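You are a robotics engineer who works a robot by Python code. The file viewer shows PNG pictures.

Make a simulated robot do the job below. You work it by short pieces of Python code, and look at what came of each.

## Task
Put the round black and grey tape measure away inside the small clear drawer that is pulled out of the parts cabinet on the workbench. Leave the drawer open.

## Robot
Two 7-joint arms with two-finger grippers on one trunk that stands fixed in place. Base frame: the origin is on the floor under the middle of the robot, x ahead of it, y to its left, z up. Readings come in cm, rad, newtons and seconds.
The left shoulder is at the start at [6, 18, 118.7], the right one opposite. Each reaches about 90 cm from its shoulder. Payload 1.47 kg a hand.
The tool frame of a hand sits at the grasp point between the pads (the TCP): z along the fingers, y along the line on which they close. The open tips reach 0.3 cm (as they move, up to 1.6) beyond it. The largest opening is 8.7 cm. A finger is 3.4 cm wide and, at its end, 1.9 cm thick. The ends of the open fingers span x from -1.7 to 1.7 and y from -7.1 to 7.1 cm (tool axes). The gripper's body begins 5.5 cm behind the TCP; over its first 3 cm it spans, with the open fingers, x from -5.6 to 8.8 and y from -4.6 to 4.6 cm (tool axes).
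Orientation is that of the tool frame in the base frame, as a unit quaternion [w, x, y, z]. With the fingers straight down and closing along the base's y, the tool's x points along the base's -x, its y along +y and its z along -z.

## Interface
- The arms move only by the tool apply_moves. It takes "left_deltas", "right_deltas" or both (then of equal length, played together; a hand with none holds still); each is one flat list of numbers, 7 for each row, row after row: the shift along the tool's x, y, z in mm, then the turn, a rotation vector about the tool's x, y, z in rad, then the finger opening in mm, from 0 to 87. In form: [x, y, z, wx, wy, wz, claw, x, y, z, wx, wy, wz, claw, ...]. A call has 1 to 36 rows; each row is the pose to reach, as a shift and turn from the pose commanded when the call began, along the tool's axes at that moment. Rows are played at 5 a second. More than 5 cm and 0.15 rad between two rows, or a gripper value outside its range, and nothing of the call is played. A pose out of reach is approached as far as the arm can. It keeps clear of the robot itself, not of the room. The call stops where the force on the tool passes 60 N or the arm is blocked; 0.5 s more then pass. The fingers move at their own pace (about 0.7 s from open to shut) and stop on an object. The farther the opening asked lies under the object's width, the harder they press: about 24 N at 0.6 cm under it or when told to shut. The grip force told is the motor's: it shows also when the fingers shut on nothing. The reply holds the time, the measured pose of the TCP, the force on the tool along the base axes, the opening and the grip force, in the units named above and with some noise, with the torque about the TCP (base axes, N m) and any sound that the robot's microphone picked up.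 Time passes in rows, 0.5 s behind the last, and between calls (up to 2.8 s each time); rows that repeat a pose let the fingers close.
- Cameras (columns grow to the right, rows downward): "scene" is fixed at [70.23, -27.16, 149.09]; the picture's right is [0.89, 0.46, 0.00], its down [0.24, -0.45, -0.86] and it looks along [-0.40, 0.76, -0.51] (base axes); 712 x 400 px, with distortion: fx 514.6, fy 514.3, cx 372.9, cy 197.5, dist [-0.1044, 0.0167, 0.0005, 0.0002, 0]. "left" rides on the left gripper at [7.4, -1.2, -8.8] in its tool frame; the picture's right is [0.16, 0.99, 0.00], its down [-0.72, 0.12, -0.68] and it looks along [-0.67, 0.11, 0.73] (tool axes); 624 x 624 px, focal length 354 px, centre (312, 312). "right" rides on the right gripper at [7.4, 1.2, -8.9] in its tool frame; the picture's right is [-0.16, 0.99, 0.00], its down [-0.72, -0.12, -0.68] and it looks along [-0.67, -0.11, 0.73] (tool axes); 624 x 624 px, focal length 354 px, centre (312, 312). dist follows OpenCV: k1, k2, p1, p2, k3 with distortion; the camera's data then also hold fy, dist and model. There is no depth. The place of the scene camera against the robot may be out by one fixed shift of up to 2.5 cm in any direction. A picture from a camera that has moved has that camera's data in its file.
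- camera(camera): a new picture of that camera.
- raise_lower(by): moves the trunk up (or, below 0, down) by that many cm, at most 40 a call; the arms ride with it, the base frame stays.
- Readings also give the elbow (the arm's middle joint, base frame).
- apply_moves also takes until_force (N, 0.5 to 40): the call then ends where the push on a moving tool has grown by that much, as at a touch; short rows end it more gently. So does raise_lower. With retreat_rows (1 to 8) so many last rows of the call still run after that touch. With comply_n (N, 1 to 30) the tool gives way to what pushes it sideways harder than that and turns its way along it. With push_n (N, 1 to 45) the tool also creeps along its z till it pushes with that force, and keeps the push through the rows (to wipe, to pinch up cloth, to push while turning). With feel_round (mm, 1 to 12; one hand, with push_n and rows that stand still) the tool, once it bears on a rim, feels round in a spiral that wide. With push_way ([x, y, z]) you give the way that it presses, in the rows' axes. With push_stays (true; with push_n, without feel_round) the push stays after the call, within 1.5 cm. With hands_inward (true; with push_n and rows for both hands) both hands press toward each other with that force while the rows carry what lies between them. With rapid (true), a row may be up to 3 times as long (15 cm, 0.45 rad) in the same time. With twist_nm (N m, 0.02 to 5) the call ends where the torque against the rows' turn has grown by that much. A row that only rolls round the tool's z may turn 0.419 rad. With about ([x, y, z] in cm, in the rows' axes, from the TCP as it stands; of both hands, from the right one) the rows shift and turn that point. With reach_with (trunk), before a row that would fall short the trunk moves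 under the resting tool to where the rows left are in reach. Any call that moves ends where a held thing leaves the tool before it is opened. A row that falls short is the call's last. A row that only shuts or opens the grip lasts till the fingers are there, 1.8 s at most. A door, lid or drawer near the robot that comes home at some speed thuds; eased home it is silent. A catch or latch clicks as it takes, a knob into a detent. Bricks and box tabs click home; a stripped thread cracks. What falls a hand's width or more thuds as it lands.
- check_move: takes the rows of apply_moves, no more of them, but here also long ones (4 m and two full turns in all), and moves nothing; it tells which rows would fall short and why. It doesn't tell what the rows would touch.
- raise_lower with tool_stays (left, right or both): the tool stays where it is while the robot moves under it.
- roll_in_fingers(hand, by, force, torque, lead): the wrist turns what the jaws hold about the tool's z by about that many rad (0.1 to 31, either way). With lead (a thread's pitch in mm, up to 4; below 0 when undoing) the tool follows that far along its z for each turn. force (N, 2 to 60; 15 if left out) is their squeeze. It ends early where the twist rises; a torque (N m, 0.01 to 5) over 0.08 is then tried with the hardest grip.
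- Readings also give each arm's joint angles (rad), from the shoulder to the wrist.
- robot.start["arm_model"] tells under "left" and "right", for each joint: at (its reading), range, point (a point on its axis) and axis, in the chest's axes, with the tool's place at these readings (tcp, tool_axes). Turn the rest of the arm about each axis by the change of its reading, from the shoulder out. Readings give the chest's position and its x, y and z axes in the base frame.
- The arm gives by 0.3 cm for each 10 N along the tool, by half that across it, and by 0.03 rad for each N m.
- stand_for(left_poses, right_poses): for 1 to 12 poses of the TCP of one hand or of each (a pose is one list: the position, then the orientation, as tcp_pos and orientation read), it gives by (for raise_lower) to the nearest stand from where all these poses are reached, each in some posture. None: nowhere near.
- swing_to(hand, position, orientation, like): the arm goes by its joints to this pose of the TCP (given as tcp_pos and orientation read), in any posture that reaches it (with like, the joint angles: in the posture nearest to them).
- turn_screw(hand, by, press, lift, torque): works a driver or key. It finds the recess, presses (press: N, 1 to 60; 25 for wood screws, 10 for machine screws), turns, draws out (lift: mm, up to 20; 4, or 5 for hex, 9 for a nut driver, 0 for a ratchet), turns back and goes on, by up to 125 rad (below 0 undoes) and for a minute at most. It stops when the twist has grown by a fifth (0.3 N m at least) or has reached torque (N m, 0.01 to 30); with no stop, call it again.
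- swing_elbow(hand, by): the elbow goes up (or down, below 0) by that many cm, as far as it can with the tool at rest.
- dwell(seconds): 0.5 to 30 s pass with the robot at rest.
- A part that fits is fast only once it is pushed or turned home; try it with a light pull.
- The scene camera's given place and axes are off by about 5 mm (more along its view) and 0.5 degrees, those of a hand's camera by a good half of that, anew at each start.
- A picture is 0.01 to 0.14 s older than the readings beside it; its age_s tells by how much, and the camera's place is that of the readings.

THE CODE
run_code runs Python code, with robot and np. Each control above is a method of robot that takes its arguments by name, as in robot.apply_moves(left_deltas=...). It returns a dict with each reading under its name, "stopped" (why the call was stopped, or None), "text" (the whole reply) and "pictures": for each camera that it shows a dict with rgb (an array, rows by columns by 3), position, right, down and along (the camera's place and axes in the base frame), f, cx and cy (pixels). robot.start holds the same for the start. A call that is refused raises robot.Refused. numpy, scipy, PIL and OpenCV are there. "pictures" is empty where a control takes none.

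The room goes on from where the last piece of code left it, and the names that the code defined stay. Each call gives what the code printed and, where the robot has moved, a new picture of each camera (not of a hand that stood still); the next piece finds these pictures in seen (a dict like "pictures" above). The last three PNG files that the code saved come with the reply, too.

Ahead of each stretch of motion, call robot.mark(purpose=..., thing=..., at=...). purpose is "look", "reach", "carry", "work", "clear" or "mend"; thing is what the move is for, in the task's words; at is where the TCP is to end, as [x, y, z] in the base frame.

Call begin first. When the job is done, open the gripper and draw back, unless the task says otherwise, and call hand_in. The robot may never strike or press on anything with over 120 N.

Request:
begin()

```text
The code runs in /workdir/runs/start0.
t: 0.0
left_tcp_pos: [31.34, 41.23, 114.97]
left_orientation: [0.0, 0.0, 1.0, 0.0]
left_wrist_force: [0.0, -0.2, 0.4]
left_ft_torque: [-0.02, -0.01, 0.0]
left_finger_gap: 8.69
left_grip_force: 0.1
left_joint angles: [0.442, -0.115, -0.126, 2.231, -0.407, 0.873, -0.328]
left_elbow: [5.58, 30.43, 153.12]
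right_tcp_pos: [46.37, 1.4, 111.75]
right_orientation: [0.0, 0.0, 1.0, -0.001]
right_wrist_force: [-0.2, -0.3, -0.3]
right_ft_torque: [0.02, -0.04, -0.01]
right_finger_gap: 8.69
right_grip_force: 0.1
right_joint angles: [-0.613, 0.562, -0.136, 1.915, -0.311, 0.862, 0.717]
right_elbow: [24.58, -16.16, 149.86]
trunk travel left (down, up): [-18.7, 4.3]
chest position: [3.05, -0.09, 118.69]
chest axes: [[1.0, 0.0, 0.0], [0.0, 1.0, 0.0], [0.0, 0.0, 1.0]]
at 0 s; pictures: scene, right, left
```

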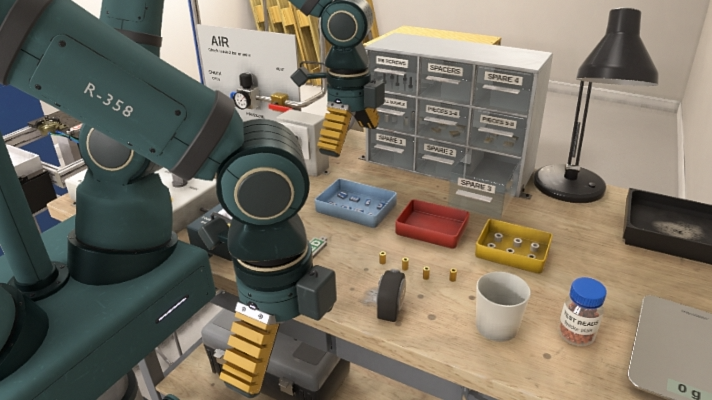

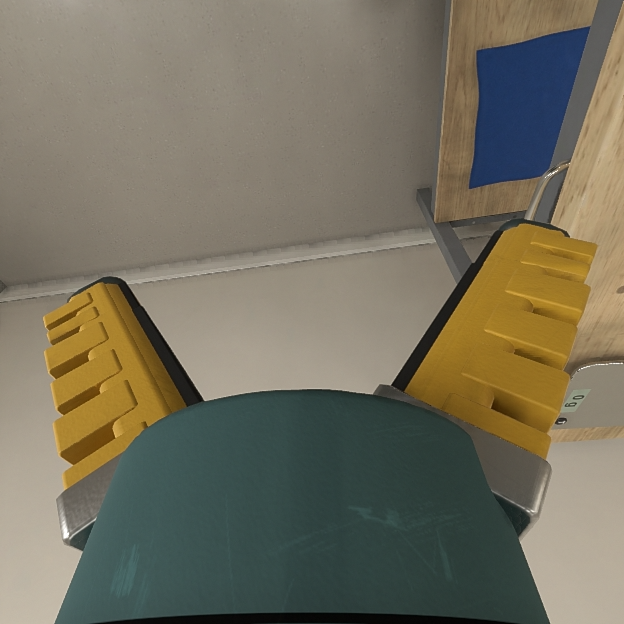

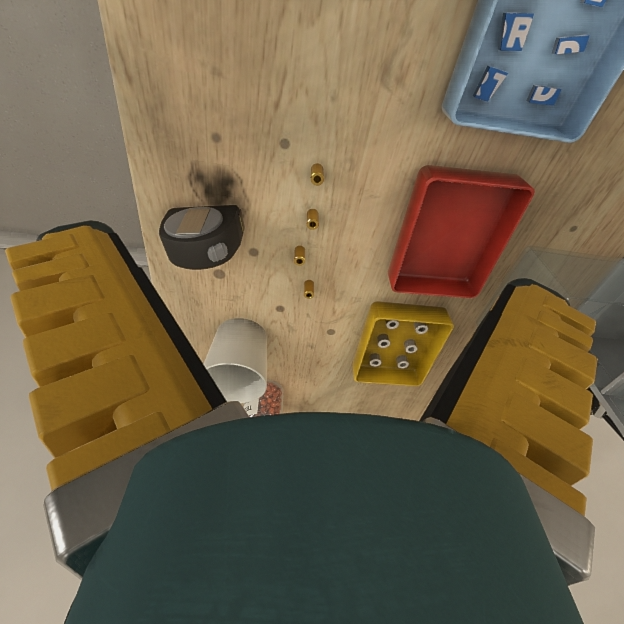

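```python
import numpy as np, cv2
from PIL import Image
P=robot.start['pictures']
for k,v in P.items():
    print(k,{a:b for a,b in v.items() if a!='rgb'})
print(robot.start['arm_model'])
def crop(p,box,s,name):
    im=Image.fromarray(p['rgb']).crop(box); im=im.resize((im.width*s,im.height*s),Image.BICUBIC); im.save(name)
crop(P['scene'],(350,20,570,240),5,'a.png')
crop(P['scene'],(340,230,470,340),8,'b.png')
crop(P['left'],(130,150,330,320),5,'c.png')
```

```text
scene {'position': array([ 70.23, -27.16, 149.09]), 'right': array([0.886 , 0.4637, 0.    ]), 'down': array([ 0.2373, -0.4533, -0.8592]), 'along': array([-0.3985,  0.7612, -0.5116]), 'f': 514.6, 'cx': 372.9, 'cy': 197.5, 'fy': 514.3, 'dist': array([-0.1044,  0.0167,  0.0005,  0.0002,  0.    ]), 'model': 'radial', 'age_s': 0.052}
right {'position': array([ 39.06,   2.53, 120.62]), 'right': array([1.569e-01, 9.876e-01, 5.000e-04]), 'down': array([ 0.7241, -0.1154,  0.6799]), 'along': array([ 0.6716, -0.1064, -0.7332]), 'f': 354.2, 'cx': 312.0, 'cy': 312.0, 'age_s': 0.026}
left {'position': array([ 23.86,  39.9 , 123.71]), 'right': array([-1.578e-01,  9.874e-01,  4.000e-04]), 'down': array([0.7228, 0.1152, 0.6814]), 'along': array([ 0.6728,  0.1079, -0.7319]), 'f': 354.2, 'cx': 312.0, 'cy': 312.0, 'age_s': 0.049}
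{'left': {'at': [0.44087, -0.11502, -0.12584, 2.23071, -0.40649, 0.87301, -0.32777], 'range': [[-2.25147, 2.25147], [-1.46608, 2.05949], [-2.56563, 2.56563], [0.03491, 2.56563], [-2.86234, 2.86234], [-2.00713, 2.00713], [-3.00197, 3.00197]], 'point': [[3.0, 12.29, -15.56], [3.0, 17.97, 0.0], [1.87, 21.19, 10.37], [2.36, 30.72, 34.29], [11.78, 35.49, 30.03], [28.36, 41.13, 15.35], [28.36, 41.13, 8.35]], 'axis': [[0.0, 0.3429, 0.9394], [-0.4267, 0.8496, -0.3101], [0.1038, -0.2946, -0.95], [-0.5361, 0.7879, -0.303], [-0.7256, -0.2466, 0.6425], [-0.3218, 0.9468, 0.0001], [0.0, 0.0, 1.0]], 'slides': [False, False, False, False, False, False, False], 'tcp': [28.36, 41.13, -3.89], 'tool_axes': [[-1.0, 0.0001, 0.0], [0.0001, 1.0, 0.0], [0.0, 0.0, -1.0]]}, 'right': {'at': [-0.61331, 0.56217, -0.13648, 1.91445, -0.31102, 0.86272, 0.7175], 'range': [[-2.25147, 2.25147], [-1.46608, 2.05949], [-2.56563, 2.56563], [0.03491, 2.56563], [-2.86234, 2.86234], [-2.00713, 2.00713], [-3.00197, 3.00197]], 'point': [[3.0, -12.29, -15.56], [3.0, -17.97, 0.0], [7.76, -17.99, 9.83], [21.73, -16.05, 31.38], [30.39, -10.02, 27.1], [43.47, 1.39, 12.24], [43.47, 1.39, 5.24]], 'axis': [[0.0, 0.3429, -0.9394], [-0.5756, 0.7681, 0.2804], [0.4359, -0.0019, 0.9], [-0.4762, 0.8481, 0.2324], [0.5723, 0.4995, -0.6504], [-0.6576, 0.7534, 0.0], [0.0, 0.0, -1.0]], 'slides': [False, False, False, False, False, False, False], 'tcp': [43.46, 1.39, -7.0], 'tool_axes': [[-1.0, -0.0002, 0.0], [-0.0002, 1.0, 0.0], [0.0, 0.0, -1.0]]}}
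at 0 s; pictures: a.png, b.png, c.png
```

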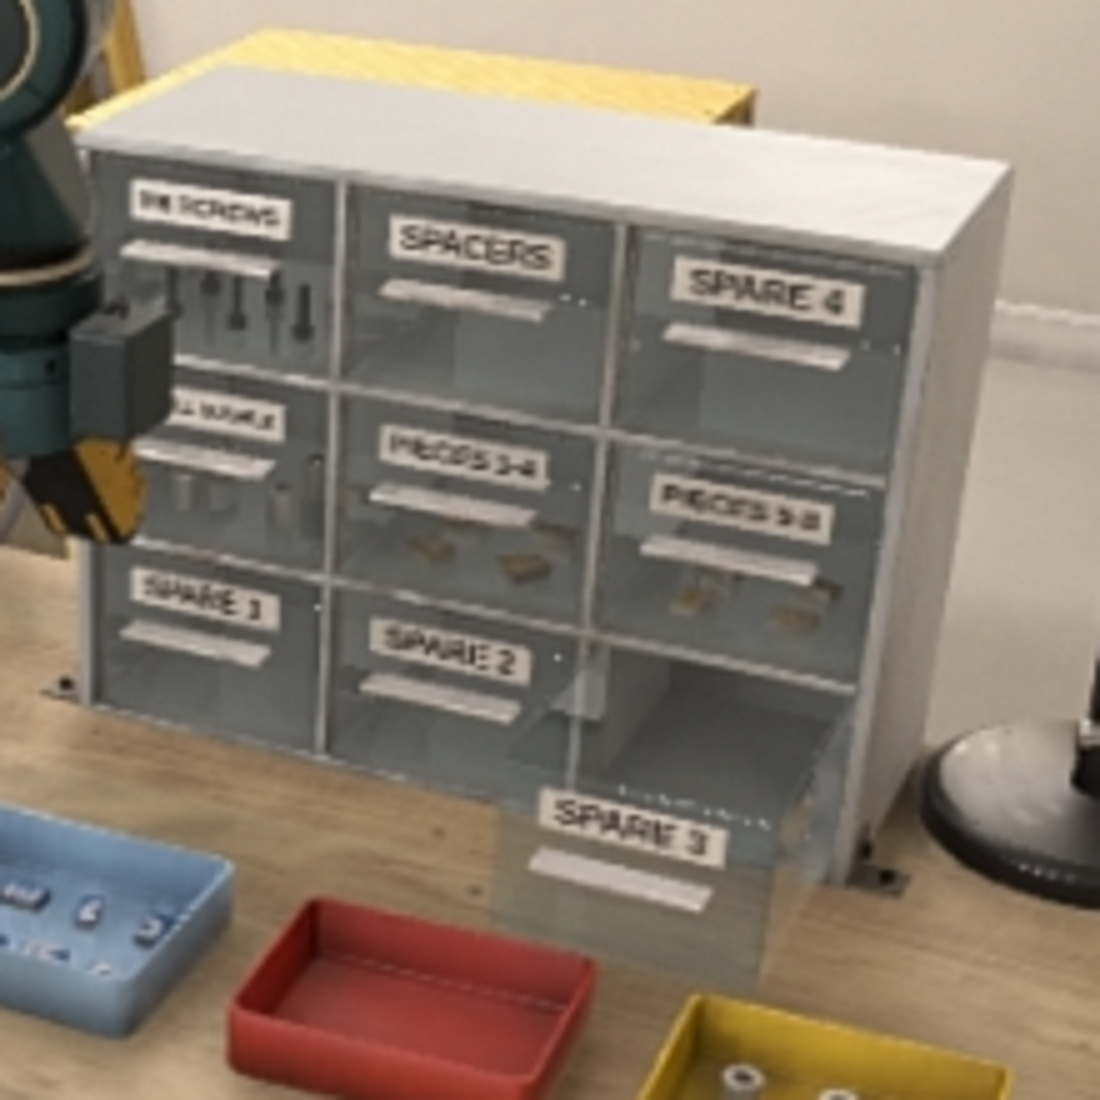

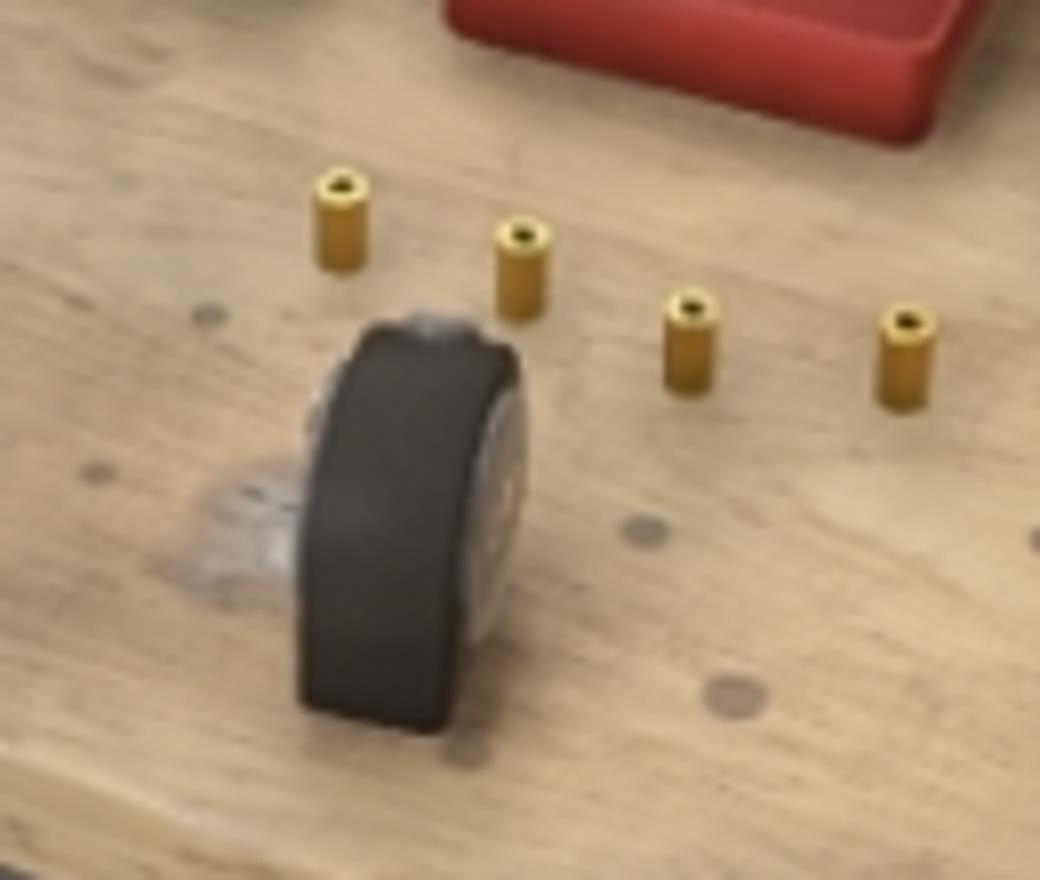

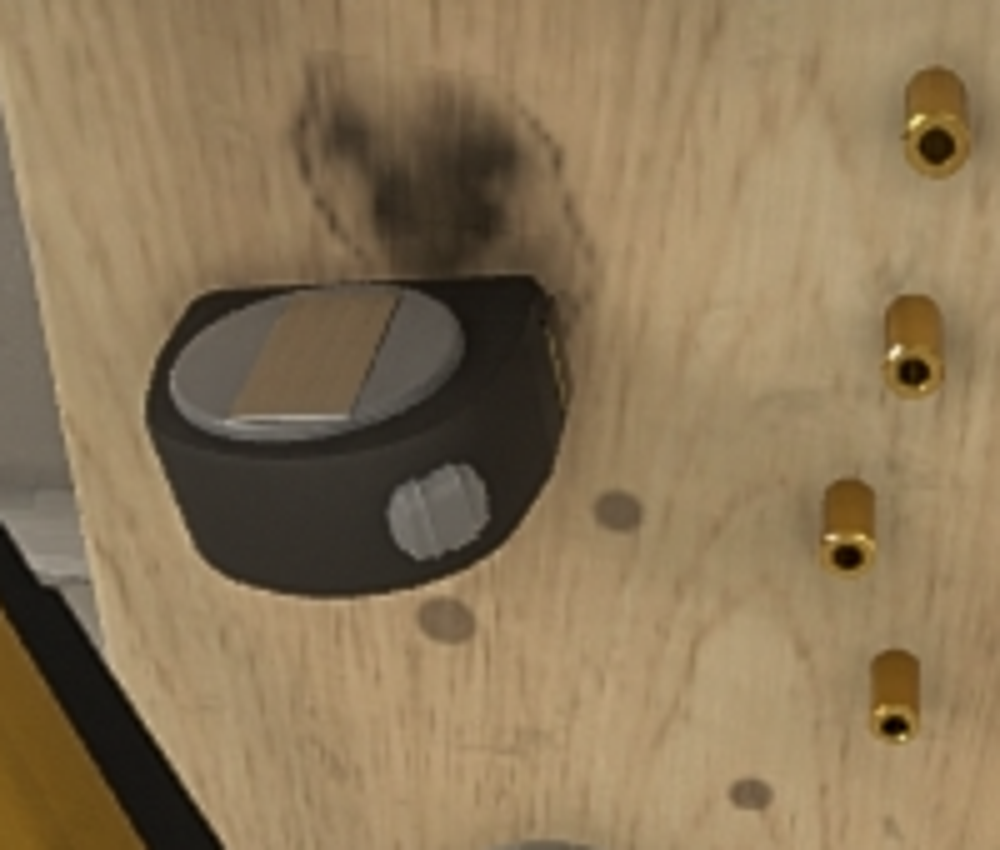

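```python
def ray(p,u,v):
    # u,v in edge-based pixel coordinates
    if 'dist' in p:
        K=np.array([[p['f'],0,p['cx']],[0,p['fy'],p['cy']],[0,0,1]])
        x,y=cv2.undistortPoints(np.array([[[u,v]]],float),K,p['dist'])[0,0]
    else:
        x,y=(u-p['cx'])/p['f'],(v-p['cy'])/p['f']
    d=p['along']+x*p['right']+y*p['down']
    return np.array(p['position'],float),d/np.linalg.norm(d)
def proj(p,X):
    d=np.array(X,float)-p['position']; c=np.array([d@p['right'],d@p['down'],d@p['along']])
    if 'dist' in p:
        K=np.array([[p['f'],0,p['cx']],[0,p['fy'],p['cy']],[0,0,1]])
        return cv2.projectPoints(c[None],np.zeros(3),np.zeros(3),K,p['dist'])[0][0,0]
    return np.array([p['cx']+p['f']*c[0]/c[2],p['cy']+p['f']*c[1]/c[2]])
def tri(*rs):
    A=np.zeros((3,3));b=np.zeros(3)
    for o,d in rs:
        M=np.eye(3)-np.outer(d,d);A+=M;b+=M@o
    X=np.linalg.solve(A,b)
    return X,[np.linalg.norm(np.cross(X-o,d)) for o,d in rs]
def onz(p,u,v,z):
    o,d=ray(p,u,v); return o+d*(z-o[2])/d[2]
S=P['scene'];L=P['left']
np.set_printoptions(precision=2,suppress=True)
cor=[((382.75,253.4),(317.4,179.2)),((405.4,259.4),(312.6,224.4)),((426.4,268.4),(299.6,261.2)),((453.5,270.1),(308.8,295)),
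((420.6,296.4),(253.6,252.2)),((431.75,317),(219.4,274)),((366,269.5),(284.5,143.8)),((352.1,289),(216,137.5))]
for a,b in cor:
    print(tri(ray(S,*a),ray(L,*b)))
for n,X in [('L',[31.34,41.23,114.97]),('R',[46.37,1.4,111.75])]:
    for dy in (-4.35,4.35):
        print(n,proj(S,np.array(X)+[0,dy,0]))
crop(S,(290,70,410,180),8,'a.png')
crop(S,(190,270,350,400),7,'b.png')
crop(L,(480,210,624,430),5,'c.png')
```

```text
(array([36.53, 42.18, 91.32]), [np.float64(0.5140472890144778), np.float64(0.5140472890144867)])
(array([41.07, 42.43, 91.44]), [np.float64(0.5576605182399827), np.float64(0.5576605182399913)])
(array([45.54, 41.7 , 91.58]), [np.float64(0.6054697853884655), np.float64(0.605469785388468)])
(array([50.02, 43.4 , 91.68]), [np.float64(0.6105801576068065), np.float64(0.6105801576067991)])
(array([46.71, 36.56, 89.4 ]), [np.float64(0.5481411931465388), np.float64(0.5481411931465412)])
(array([50.37, 32.68, 89.49]), [np.float64(0.5584798134746909), np.float64(0.5584798134747118)])
(array([34.7 , 38.86, 89.09]), [np.float64(0.44490611603698466), np.float64(0.4449061160369961)])
(array([35.17, 32.69, 89.2 ]), [np.float64(0.3672849053074263), np.float64(0.3672849053074111)])
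L [342.96 141.31]
L [368.68 122.65]
R [266.12 363.84]
R [316.85 307.11]
at 0 s; pictures: a.png, b.png, c.png
```

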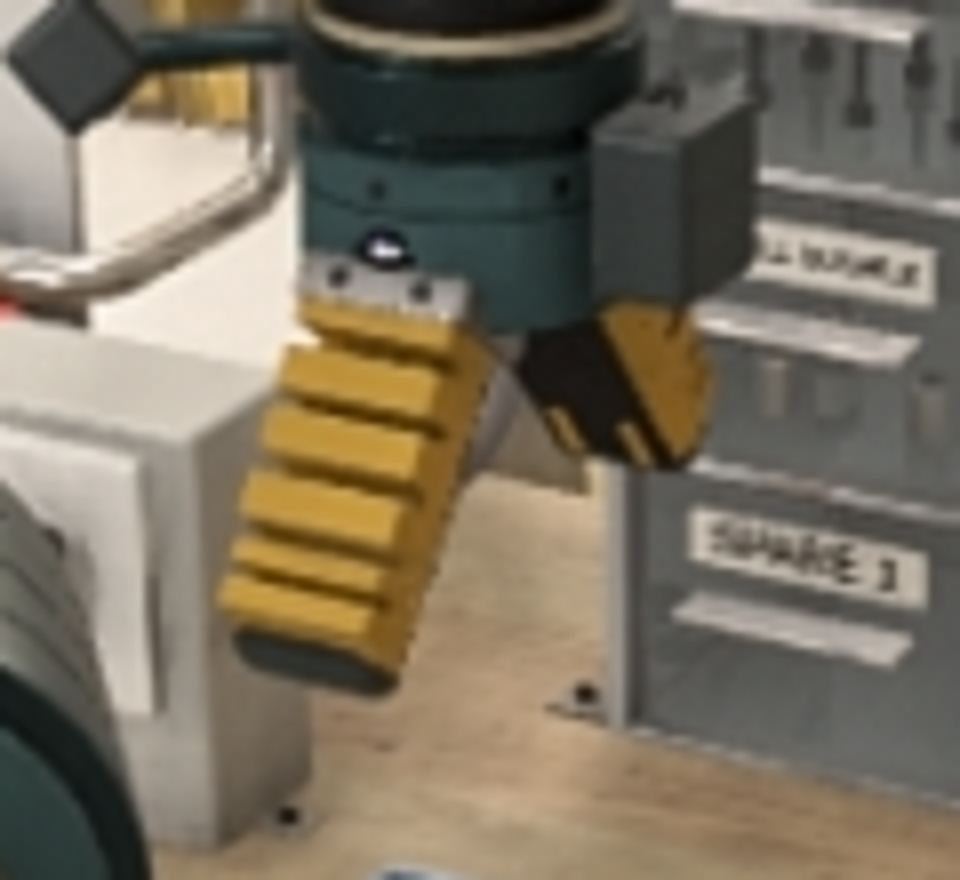

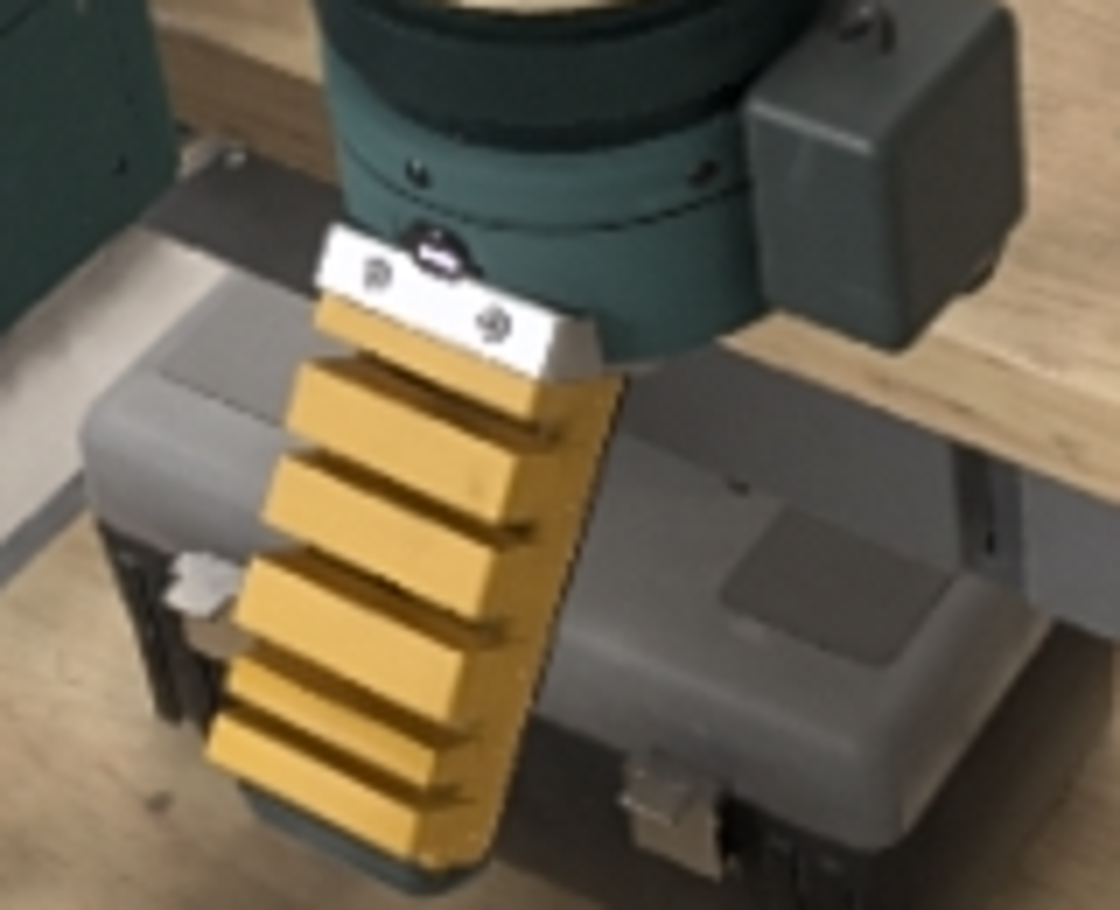

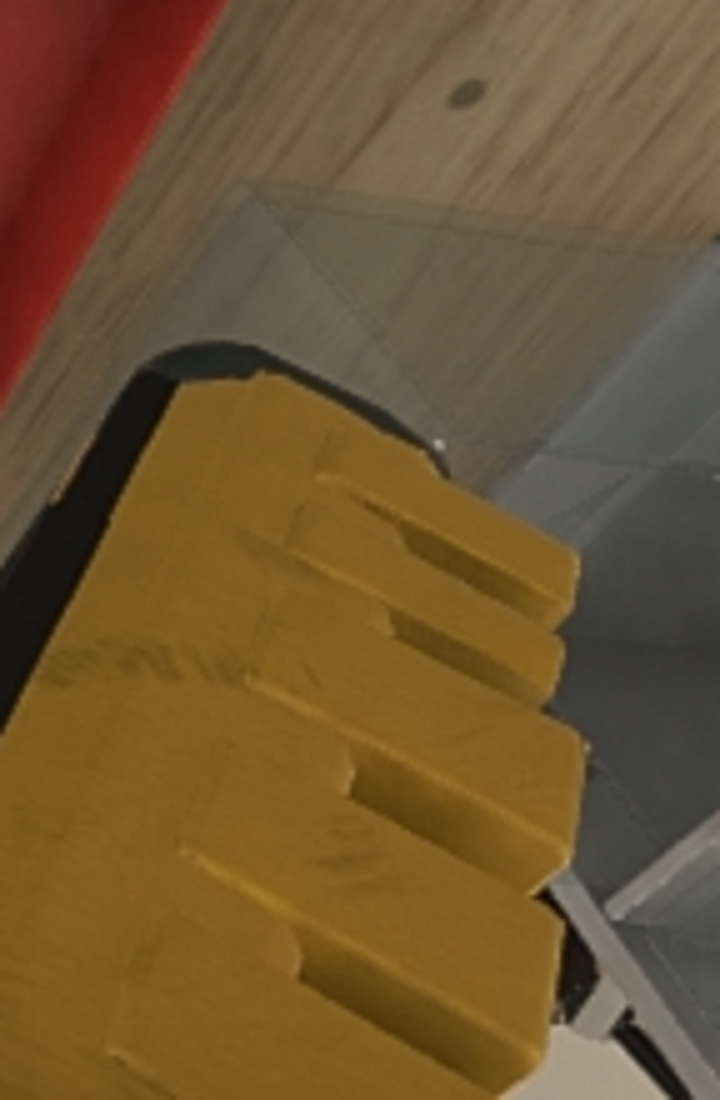

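```python
for n,X in [('L',[31.34,41.23,114.97]),('R',[46.37,1.4,111.75])]:
    for dx in (-1.7,1.7):
      for dy,dz in ((-7.1,0.6),(-5.3,-0.3),(5.3,-0.3)):
        print(n,dx,dy,proj(S,np.array(X)+[dx,dy,dz]), proj(L if n=='L' else P['right'],np.array(X)+[dx,dy,dz]))
print('cam',proj(S,L['position']))
crop(S,(300,160,570,290),5,'a.png')
crop(L,(330,0,624,400),3,'b.png')
crop(S,(440,130,540,230),10,'c.png')
```

```text
L -1.7 -7.1 [324.48 142.24] [ 58.07 233.91]
L -1.7 -5.3 [330.79 143.19] [142.03 226.25]
L -1.7 5.3 [362.66 120.67] [489.75 273.54]
L 1.7 -7.1 [343.3  146.51] [ 92.02 325.05]
L 1.7 -5.3 [349.3  147.39] [158.1  312.52]
L 1.7 5.3 [379.98 124.15] [445.58 344.49]
R -1.7 -7.1 [231.64 373.  ] [ 72.1  291.79]
R -1.7 -5.3 [245.73 366.14] [138.48 266.66]
R -1.7 5.3 [308.54 298.72] [488.05 218.45]
R 1.7 -7.1 [261.73 387.83] [128.81 362.47]
R 1.7 -5.3 [275.15 380.17] [181.96 339.15]
R 1.7 5.3 [335.53 308.96] [470.77 306.49]
cam [311.09  76.31]
at 0 s; pictures: a.png, b.png, c.png
```

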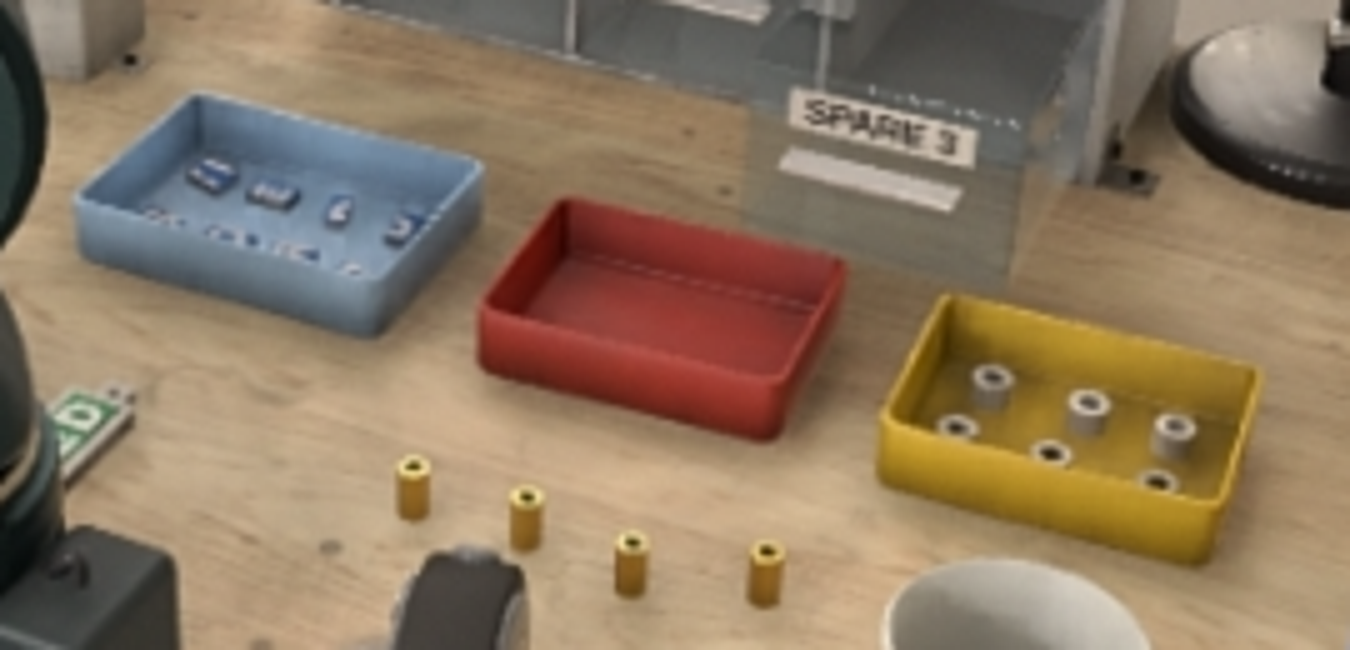

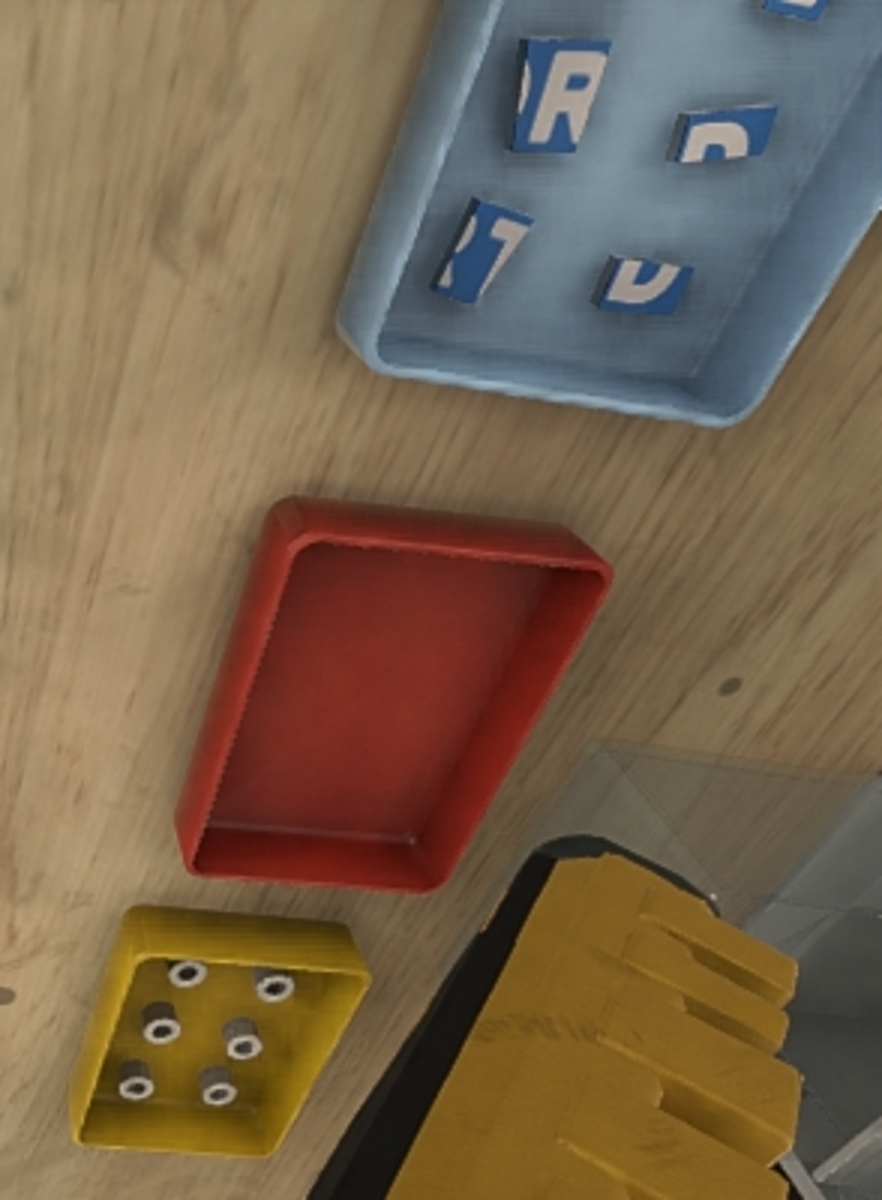

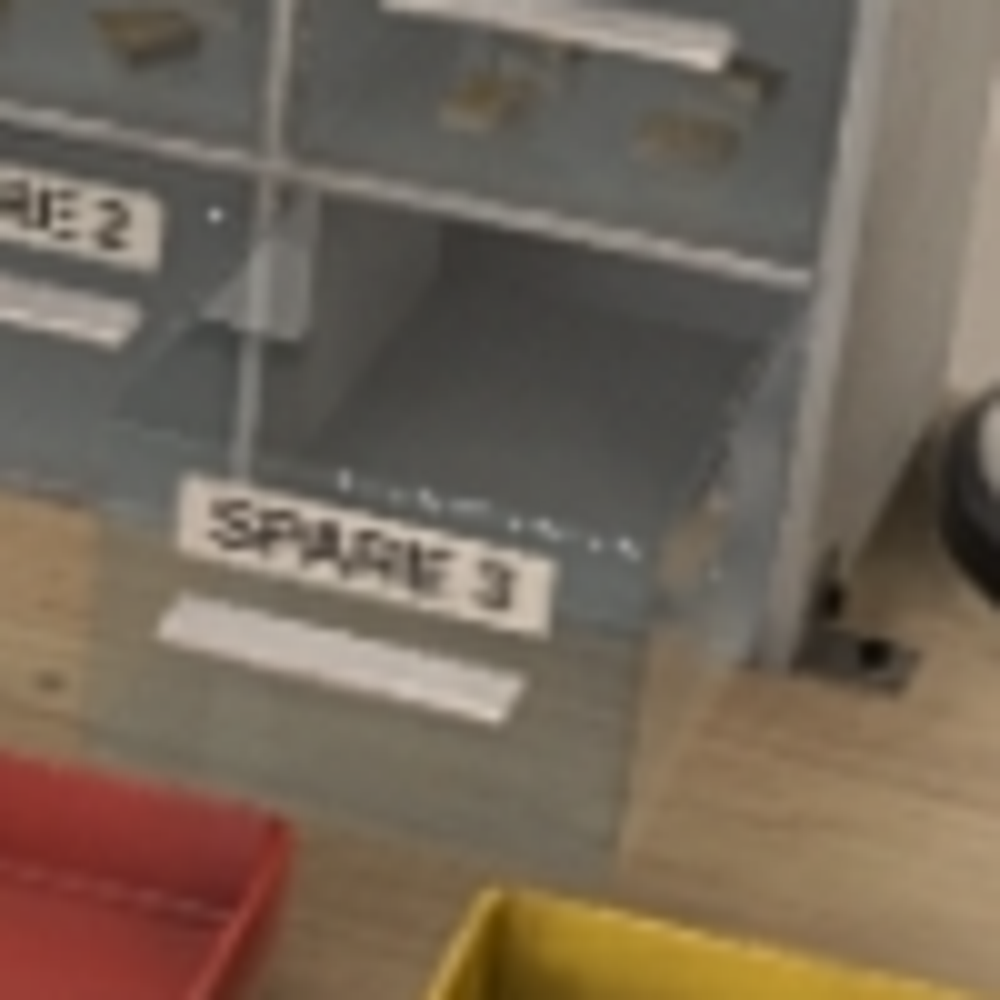

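```python
from scipy.optimize import least_squares
from scipy.spatial.transform import Rotation as Rot
T0=np.array([31.34,41.23,114.97]);TR=np.array([46.37,1.4,111.75])
for uv in [(6,249),(596,320),(38,234),(105,223),(513,281),(567,298)]:
    o,d=ray(L,*uv); X=o+d*((T0[0]-1.7)-o[0])/d[0]; print(uv,X-T0)
cor+= [((498.4,235.6),(421.3,329)),((517.8,240.8),(411.3,348.7)),((535,245.4),(403,364.3)),((491.4,245.4),(392.3,324.3)),((510.2,250.6),(383.7,343.3)),((531.6,256.6),(375.3,362.3)),((444.9,198.2),(573.2,228.8))]
def adj(p,t,w):
    q=dict(p);R=Rot.from_rotvec(w).as_matrix()
    q['position']=p['position']+t
    for k in('right','down','along'): q[k]=R@p[k]
    return q
def res(x):
    s=adj(S,x[:3],x[3:6]);l=adj(L,x[6:9],x[9:12]);r=[]
    for i,(a,b) in enumerate(cor):
        X,_=tri(ray(s,*a),ray(l,*b)); r+=list((proj(s,X)-a)/0.5)+list((proj(l,X)-b)/0.7)
        if i in (4,5,6,7,14): r.append((X[2]-x[12])/0.1)
    fy,fz=x[13],x[14]
    for T,dx,uv in[(T0,-1.7,(317.5,145.6)),(T0,1.7,(335.6,150)),(TR,-1.7,(219.6,378.1)),(TR,1.7,(249.3,392.4))]:
        r+=list((proj(s,T+[dx,-fy,fz])-uv)/1.0)
    r+=list(x[:3]/1.5)+list(x[3:6]/0.007)+list(x[6:9]/0.25)+list(x[9:12]/0.004)+[(fy-7.3)/0.4,(fz-1)/0.5]
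    return np.array(r)
f=least_squares(res,np.r_[np.zeros(12),89.5,7.1,0.8]);print(f.x[:3],f.x[3:6]*57.3,f.x[6:9],f.x[9:12]*57.3,f.x[12:],f.cost)
S2=adj(S,f.x[:3],f.x[3:6]);L2=adj(L,f.x[6:9],f.x[9:12]);zt=f.x[12]
for a,b in cor: print(tri(ray(S2,*a),ray(L2,*b))[0])
print('drawer FL bottom',tri(ray(S2,448.5,203.5),ray(L2,528,246.5)), onz(S2,448.5,203.5,zt+.5),onz(L2,528,246.5,zt+.5))
print('drawer FR bottom',onz(S2,501.5,218.5,zt+.5))
print('drawer FL top',tri(ray(S2,450.5,172),ray(L2,568,299)))
print('left side at cab',onz(L2,623,258,zt+.5))
print('cab FR bottom',onz(S2,518.5,197,zt),'cab FL',onz(S2,366.5,161,zt))
print('tape',[onz(L2,130+u/5,150+v/5,zt) for u,v in[(205,293),(535,276)]],[onz(S2,340+u/8,230+v/8,zt) for u,v in[(303,708),(445,735)]])
print('button',tri(ray(S2,340+440/8,230+325/8),ray(L2,130+435/5,150+512/5)))
```

```text
(6, 249) [-1.7  -7.83  1.49]
(596, 320) [-1.7   7.94  1.38]
(38, 234) [-1.7  -7.52  0.72]
(105, 223) [-1.7  -6.26 -0.21]
(513, 281) [-1.7   5.99 -0.06]
(567, 298) [-1.7   7.54  0.48]
[0.97 0.25 1.01] [0.13 0.18 0.02] [ 0.18  0.08 -0.12] [ 0.05 -0.05 -0.04] [89.99  7.52  1.38] 2.5795088395190597
[36.78 42.54 92.16]
[41.31 42.82 92.16]
[45.8  42.13 92.2 ]
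[50.31 43.82 92.23]
[46.94 37.04 90.  ]
[50.61 33.2  90.  ]
[34.96 39.26 89.98]
[35.39 33.21 90.01]
[54.3  59.17 91.54]
[58.24 59.24 91.5 ]
[61.66 59.23 91.51]
[54.02 55.17 91.6 ]
[57.74 55.18 91.57]
[61.88 55.21 91.53]
[38.68 70.53 89.98]
drawer FL bottom (array([40.93, 66.16, 91.34]), [np.float64(0.21625483629606748), np.float64(0.2162548362960624)]) [40.51 67.88 90.49] [41.2  66.6  90.49]
drawer FR bottom [52.82 67.29 90.49]
drawer FL top (array([41.  , 65.97, 99.51]), [np.float64(0.0489855146560509), np.float64(0.04898551465604724)])
left side at cab [40.92 77.97 90.49]
cab FR bottom [53.71 78.94 89.99] cab FL [13.7  79.   89.99]
tape [array([42.99, 28.49, 89.99]), array([41.57, 35.13, 89.99])] [array([42.83, 28.78, 89.99]), array([45.76, 29.42, 89.99])]
button (array([43.19, 34.29, 96.29]), [np.float64(0.0198484733997602), np.float64(0.01984847339975214)])
at 0 s; pictures: none, as the robot has not moved
```

```python
def ony(p,u,v,y):
    o,d=ray(p,u,v); return o+d*(y-o[1])/d[1]
print('cab top',ony(S2,350+935/5,20+255/5,79), 'shelf',ony(S2,521,157.5,79),ony(S2,467,146.5,79))
for y in (79,78,77.5,77): print('handle',y,ony(S2,350+640/5,20+548/5,y),ony(S2,350+810/5,20+581/5,y))
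print('label',ony(S2,458.5,177.5,66),ony(S2,495.5,186.5,66),'FR top',ony(S2,506,186,66),'FR bot',ony(S2,501.5,218.5,66))
print('mug',onz(S2,497,330,zt),onz(S2,476,322,zt))
from scipy.spatial.transform import Slerp
def Rq(q): return Rot.from_quat([q[1],q[2],q[3],q[0]])
def qR(R): q=R.as_quat(); return [q[3],q[0],q[1],q[2]]
R0=Rq([0,0,1,0])
def ori(yaw,tilt): return Rot.from_euler('z',yaw,degrees=True)*R0*Rot.from_euler('y',-tilt,degrees=True)
print(ori(90,10).as_matrix())
cmd=[T0.copy(),R0]
def rows(poses):
    out=[]
    for p,R,g in poses:
        out+=list(cmd[1].inv().apply(np.array(p)-cmd[0])*10)+list((cmd[1].inv()*R).as_rotvec())+[g]
    return [float(v) for v in out]
Rg=ori(102,10);Rp=ori(90,10)
G=np.array([43.8,32.2,94.2])
print(robot.check_move(left_deltas=rows([(G-Rg.apply([0,0,9]),Rg,65),(G,Rg,65),(G+[0,0,12],Rg,30),([47,71.5,107],Rp,30),([47,71.5,95.3],Rp,30)]))['text'])
```

```text
cab top [ 53.47  79.   119.78] shelf [52.86 79.   99.95] [40.22 79.   99.88]
handle 79 [ 42.4   79.   104.55] [ 50.2   79.   104.56]
handle 78 [ 42.67  78.   104.98] [ 50.4   78.   104.99]
handle 77.5 [ 42.81  77.5  105.2 ] [ 50.5  77.5 105.2]
handle 77 [ 42.94  77.   105.41] [ 50.6   77.   105.42]
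label [42.83 66.   98.58] [50.88 66.   98.5 ] FR top [53.   66.   99.17] FR bot [53.07 66.   91.31]
mug [61.14 35.17 89.99] [57.52 35.39 89.99]
[[-0.   -1.    0.  ]
 [-0.98  0.    0.17]
 [-0.17  0.   -0.98]]
every row is in reach
at 0 s; pictures: scene
```

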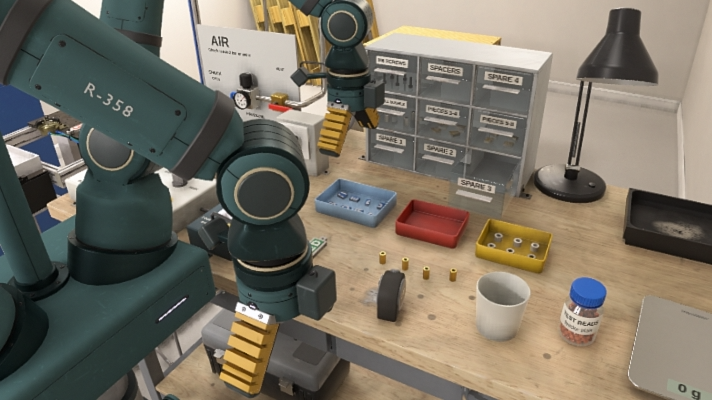

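```python
def ease(t): return 0.5-0.5*np.cos(np.pi*t)
def play(poses,**kw):
    r=robot.apply_moves(left_deltas=rows(poses),**kw); print(r['text'])
    if r['stopped']: cmd[0]=np.array(r['left_tcp_pos']);cmd[1]=Rq(r['left_orientation'])
    else: cmd[0]=np.array(poses[-1][0],float);cmd[1]=poses[-1][1]
    return r
def bez(pts,t):
    pts=[np.array(p,float) for p in pts]
    while len(pts)>1: pts=[a*(1-t)+b*t for a,b in zip(pts,pts[1:])]
    return pts[0]
def path(pts,R,g0,g1,n):
    sl=Slerp([0,1],Rot.concatenate([cmd[1],R]));o=[]
    for i in range(1,n+1):
        s=min(1,ease(i/n)); o.append((bez([cmd[0]]+list(pts),s),sl(s),g0+(g1-g0)*s))
    return o
pre=G-Rg.apply([0,0,8.5])
ps=path([pre-Rg.apply([0,0,8]),pre],Rg,87,62,20)
print(robot.check_move(left_deltas=rows(ps))['text'])
robot.mark(purpose='reach',thing='round black and grey tape measure',at=[float(v) for v in pre])
r=play(ps)
```

```text
every row is in reach
t: 4.4
left_tcp_pos: [44.06, 30.74, 102.5]
left_orientation: [-0.054, 0.775, -0.626, -0.068]
left_wrist_force: [0.9, 0.1, 0.5]
left_ft_torque: [-0.03, 0.0, -0.02]
left_finger_gap: 6.37
left_grip_force: 3.8
left_joint angles: [0.051, 0.419, -0.178, 2.149, -0.778, 0.66, 2.222]
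left_elbow: [24.24, 30.09, 148.06]
right_tcp_pos: [46.37, 1.41, 111.76]
right_orientation: [0.0, 0.0, 1.0, -0.001]
right_wrist_force: [0.4, 0.3, 0.8]
right_ft_torque: [0.0, 0.0, 0.01]
right_finger_gap: 8.69
right_grip_force: 0.0
right_joint angles: [-0.613, 0.562, -0.136, 1.915, -0.311, 0.862, 0.717]
right_elbow: [24.58, -16.16, 149.86]
left joints allow a turn about the tool's z of: [5.585, -2.269]
trunk travel left (down, up): [-18.7, 4.3]
chest position: [3.05, -0.08, 118.7]
chest axes: [[1.0, 0.0, 0.0], [0.0, 1.0, -0.0001], [0.0, 0.0001, 1.0]]
at 4 s; pictures: scene, left
```

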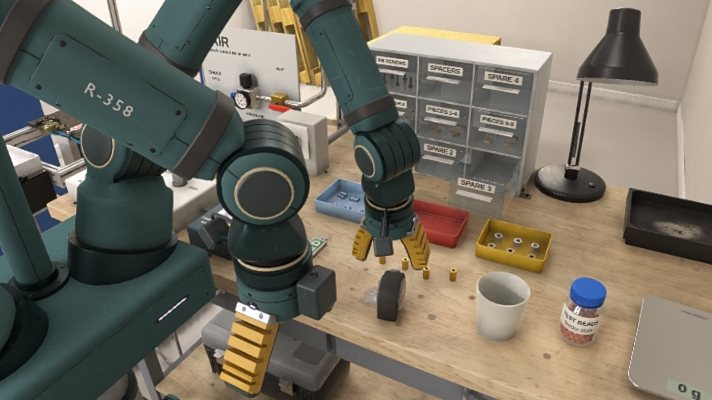

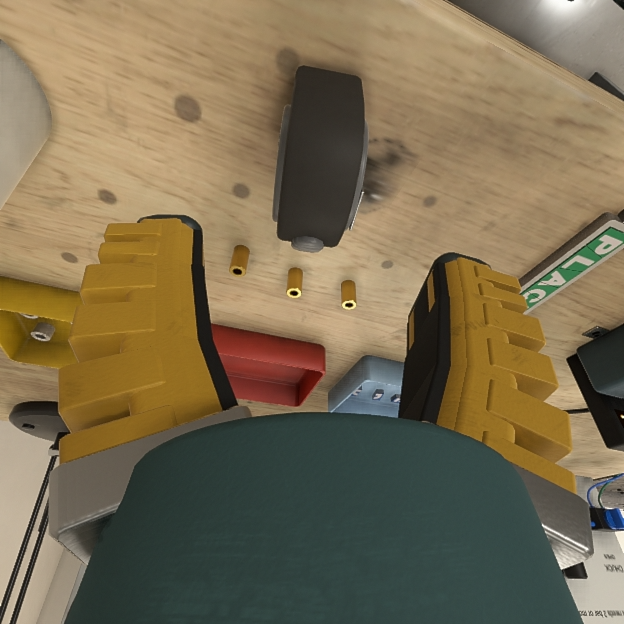

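```python
M=seen['left']
for b,c in [((317.4,179.2),(349,305)),((312.6,224.4),(294,292.5)),((299.6,261.2),(237.5,270.5)),((253.6,252.2),(241,190.5)),((219.4,274),(187.5,108)),((284.5,143.8),(387,264.5)),((216,137.5),(429.5,201.5))]:
    print(tri(ray(L2,*b),ray(M,*c)))
print('button',tri(ray(L2,217,252.4),ray(M,308,243)))
print('base',onz(M,299,66,90),onz(M,360,76,90))
def overlay(p,lines,box,s,name):
    im=np.array(Image.fromarray(p['rgb']).crop(box).resize(((box[2]-box[0])*s,(box[3]-box[1])*s),Image.BICUBIC))
    for l in lines:
        uv=np.array([(proj(p,X)-box[:2])*s for X in l]).astype(np.int32)
        cv2.polylines(im,[uv],False,(0,255,0),1,cv2.LINE_AA)
    Image.fromarray(im).save(name)
def tape(c,yaw,rad=3.3,h=1.5):
    a=np.array([np.cos(np.radians(yaw)),np.sin(np.radians(yaw)),0]);b=np.array([-a[1],a[0],0])
    return [[np.array(c)+sg*h*a+rad*(np.cos(t)*b+np.sin(t)*np.array([0,0,1])) for t in np.linspace(0,2*np.pi,40)] for sg in(-1,1)]
ls=tape([43.7,32.15,93.3],12)
overlay(M,ls,(220,40,420,280),4,'a.png');overlay(L2,ls,(130,180,280,300),6,'b.png');overlay(S2,ls,(360,250,430,330),8,'c.png')
```

```text
(array([36.71, 42.47, 92.14]), [np.float64(0.10128500373743764), np.float64(0.10128500373742806)])
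(array([41.29, 42.79, 92.07]), [np.float64(0.07420052694297528), np.float64(0.07420052694294801)])
(array([45.9 , 42.13, 92.  ]), [np.float64(0.06038162829975382), np.float64(0.06038162829976162)])
(array([47.07, 36.99, 89.74]), [np.float64(0.05751588988235251), np.float64(0.057515889882341284)])
(array([50.89, 33.1 , 89.6 ]), [np.float64(0.05874998136283145), np.float64(0.05874998136284315)])
(array([34.9 , 39.17, 89.89]), [np.float64(0.11152794666214533), np.float64(0.11152794666214885)])
(array([35.34, 33.06, 89.86]), [np.float64(0.1319114957044171), np.float64(0.13191149570442218)])
button (array([43.23, 34.2 , 96.11]), [np.float64(0.11333482941530625), np.float64(0.11333482941529463)])
base [45.85 28.8  90.  ] [42.89 28.09 90.  ]
at 4 s; pictures: a.png, b.png, c.png
```

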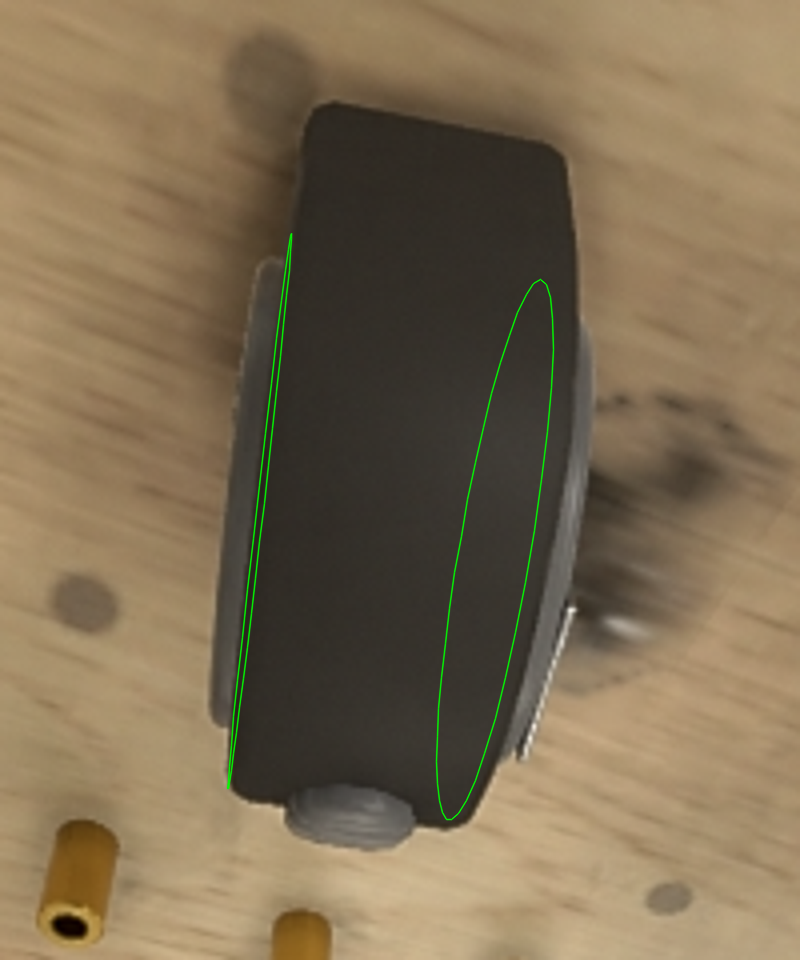

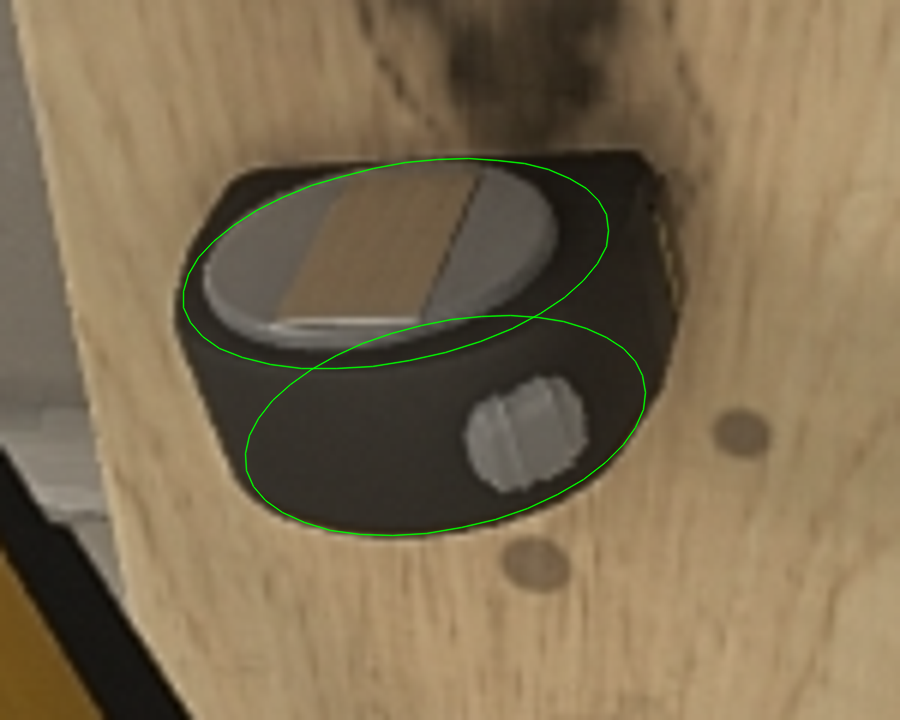

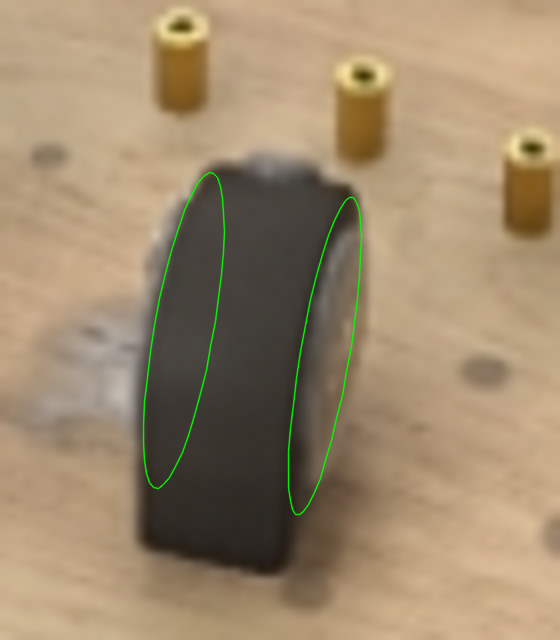

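```python
G=np.array([43.6,32.0,94.0])
robot.mark(purpose='reach',thing='round black and grey tape measure',at=[float(v) for v in G])
ps=path([G],Rg,62,62,9)+[(G,Rg,40),(G,Rg,24),(G,Rg,24),(G,Rg,24)]
r=play(ps)
```

```text
t: 8.6
left_tcp_pos: [43.69, 32.03, 93.9]
left_orientation: [-0.055, 0.774, -0.627, -0.068]
left_wrist_force: [-0.5, 0.6, 2.2]
left_mean force: [0.06, 0.1, 1.95]
left_ft_torque: [-0.03, 0.02, 0.01]
left_finger_gap: 2.9
left_grip_force: 15.9
left_joint angles: [0.08, 0.627, -0.265, 2.14, -0.937, 0.445, 2.365]
left_elbow: [30.11, 30.12, 143.35]
right_tcp_pos: [46.36, 1.4, 111.76]
right_orientation: [0.0, 0.0, 1.0, -0.001]
right_wrist_force: [0.1, 0.2, 0.4]
right_mean force: [0.06, -0.03, 0.02]
right_ft_torque: [-0.02, 0.02, 0.01]
right_finger_gap: 8.69
right_grip_force: 0.1
right_joint angles: [-0.613, 0.562, -0.136, 1.915, -0.311, 0.862, 0.717]
right_elbow: [24.85, -15.89, 150.0]
left joints allow a turn about the tool's z of: [5.585, -2.443]
trunk travel left (down, up): [-18.7, 4.3]
chest position: [3.04, -0.1, 118.73]
chest axes: [[1.0, 0.0, 0.0001], [0.0, 1.0, 0.0001], [-0.0001, -0.0001, 1.0]]
at 9 s; pictures: scene, left
```

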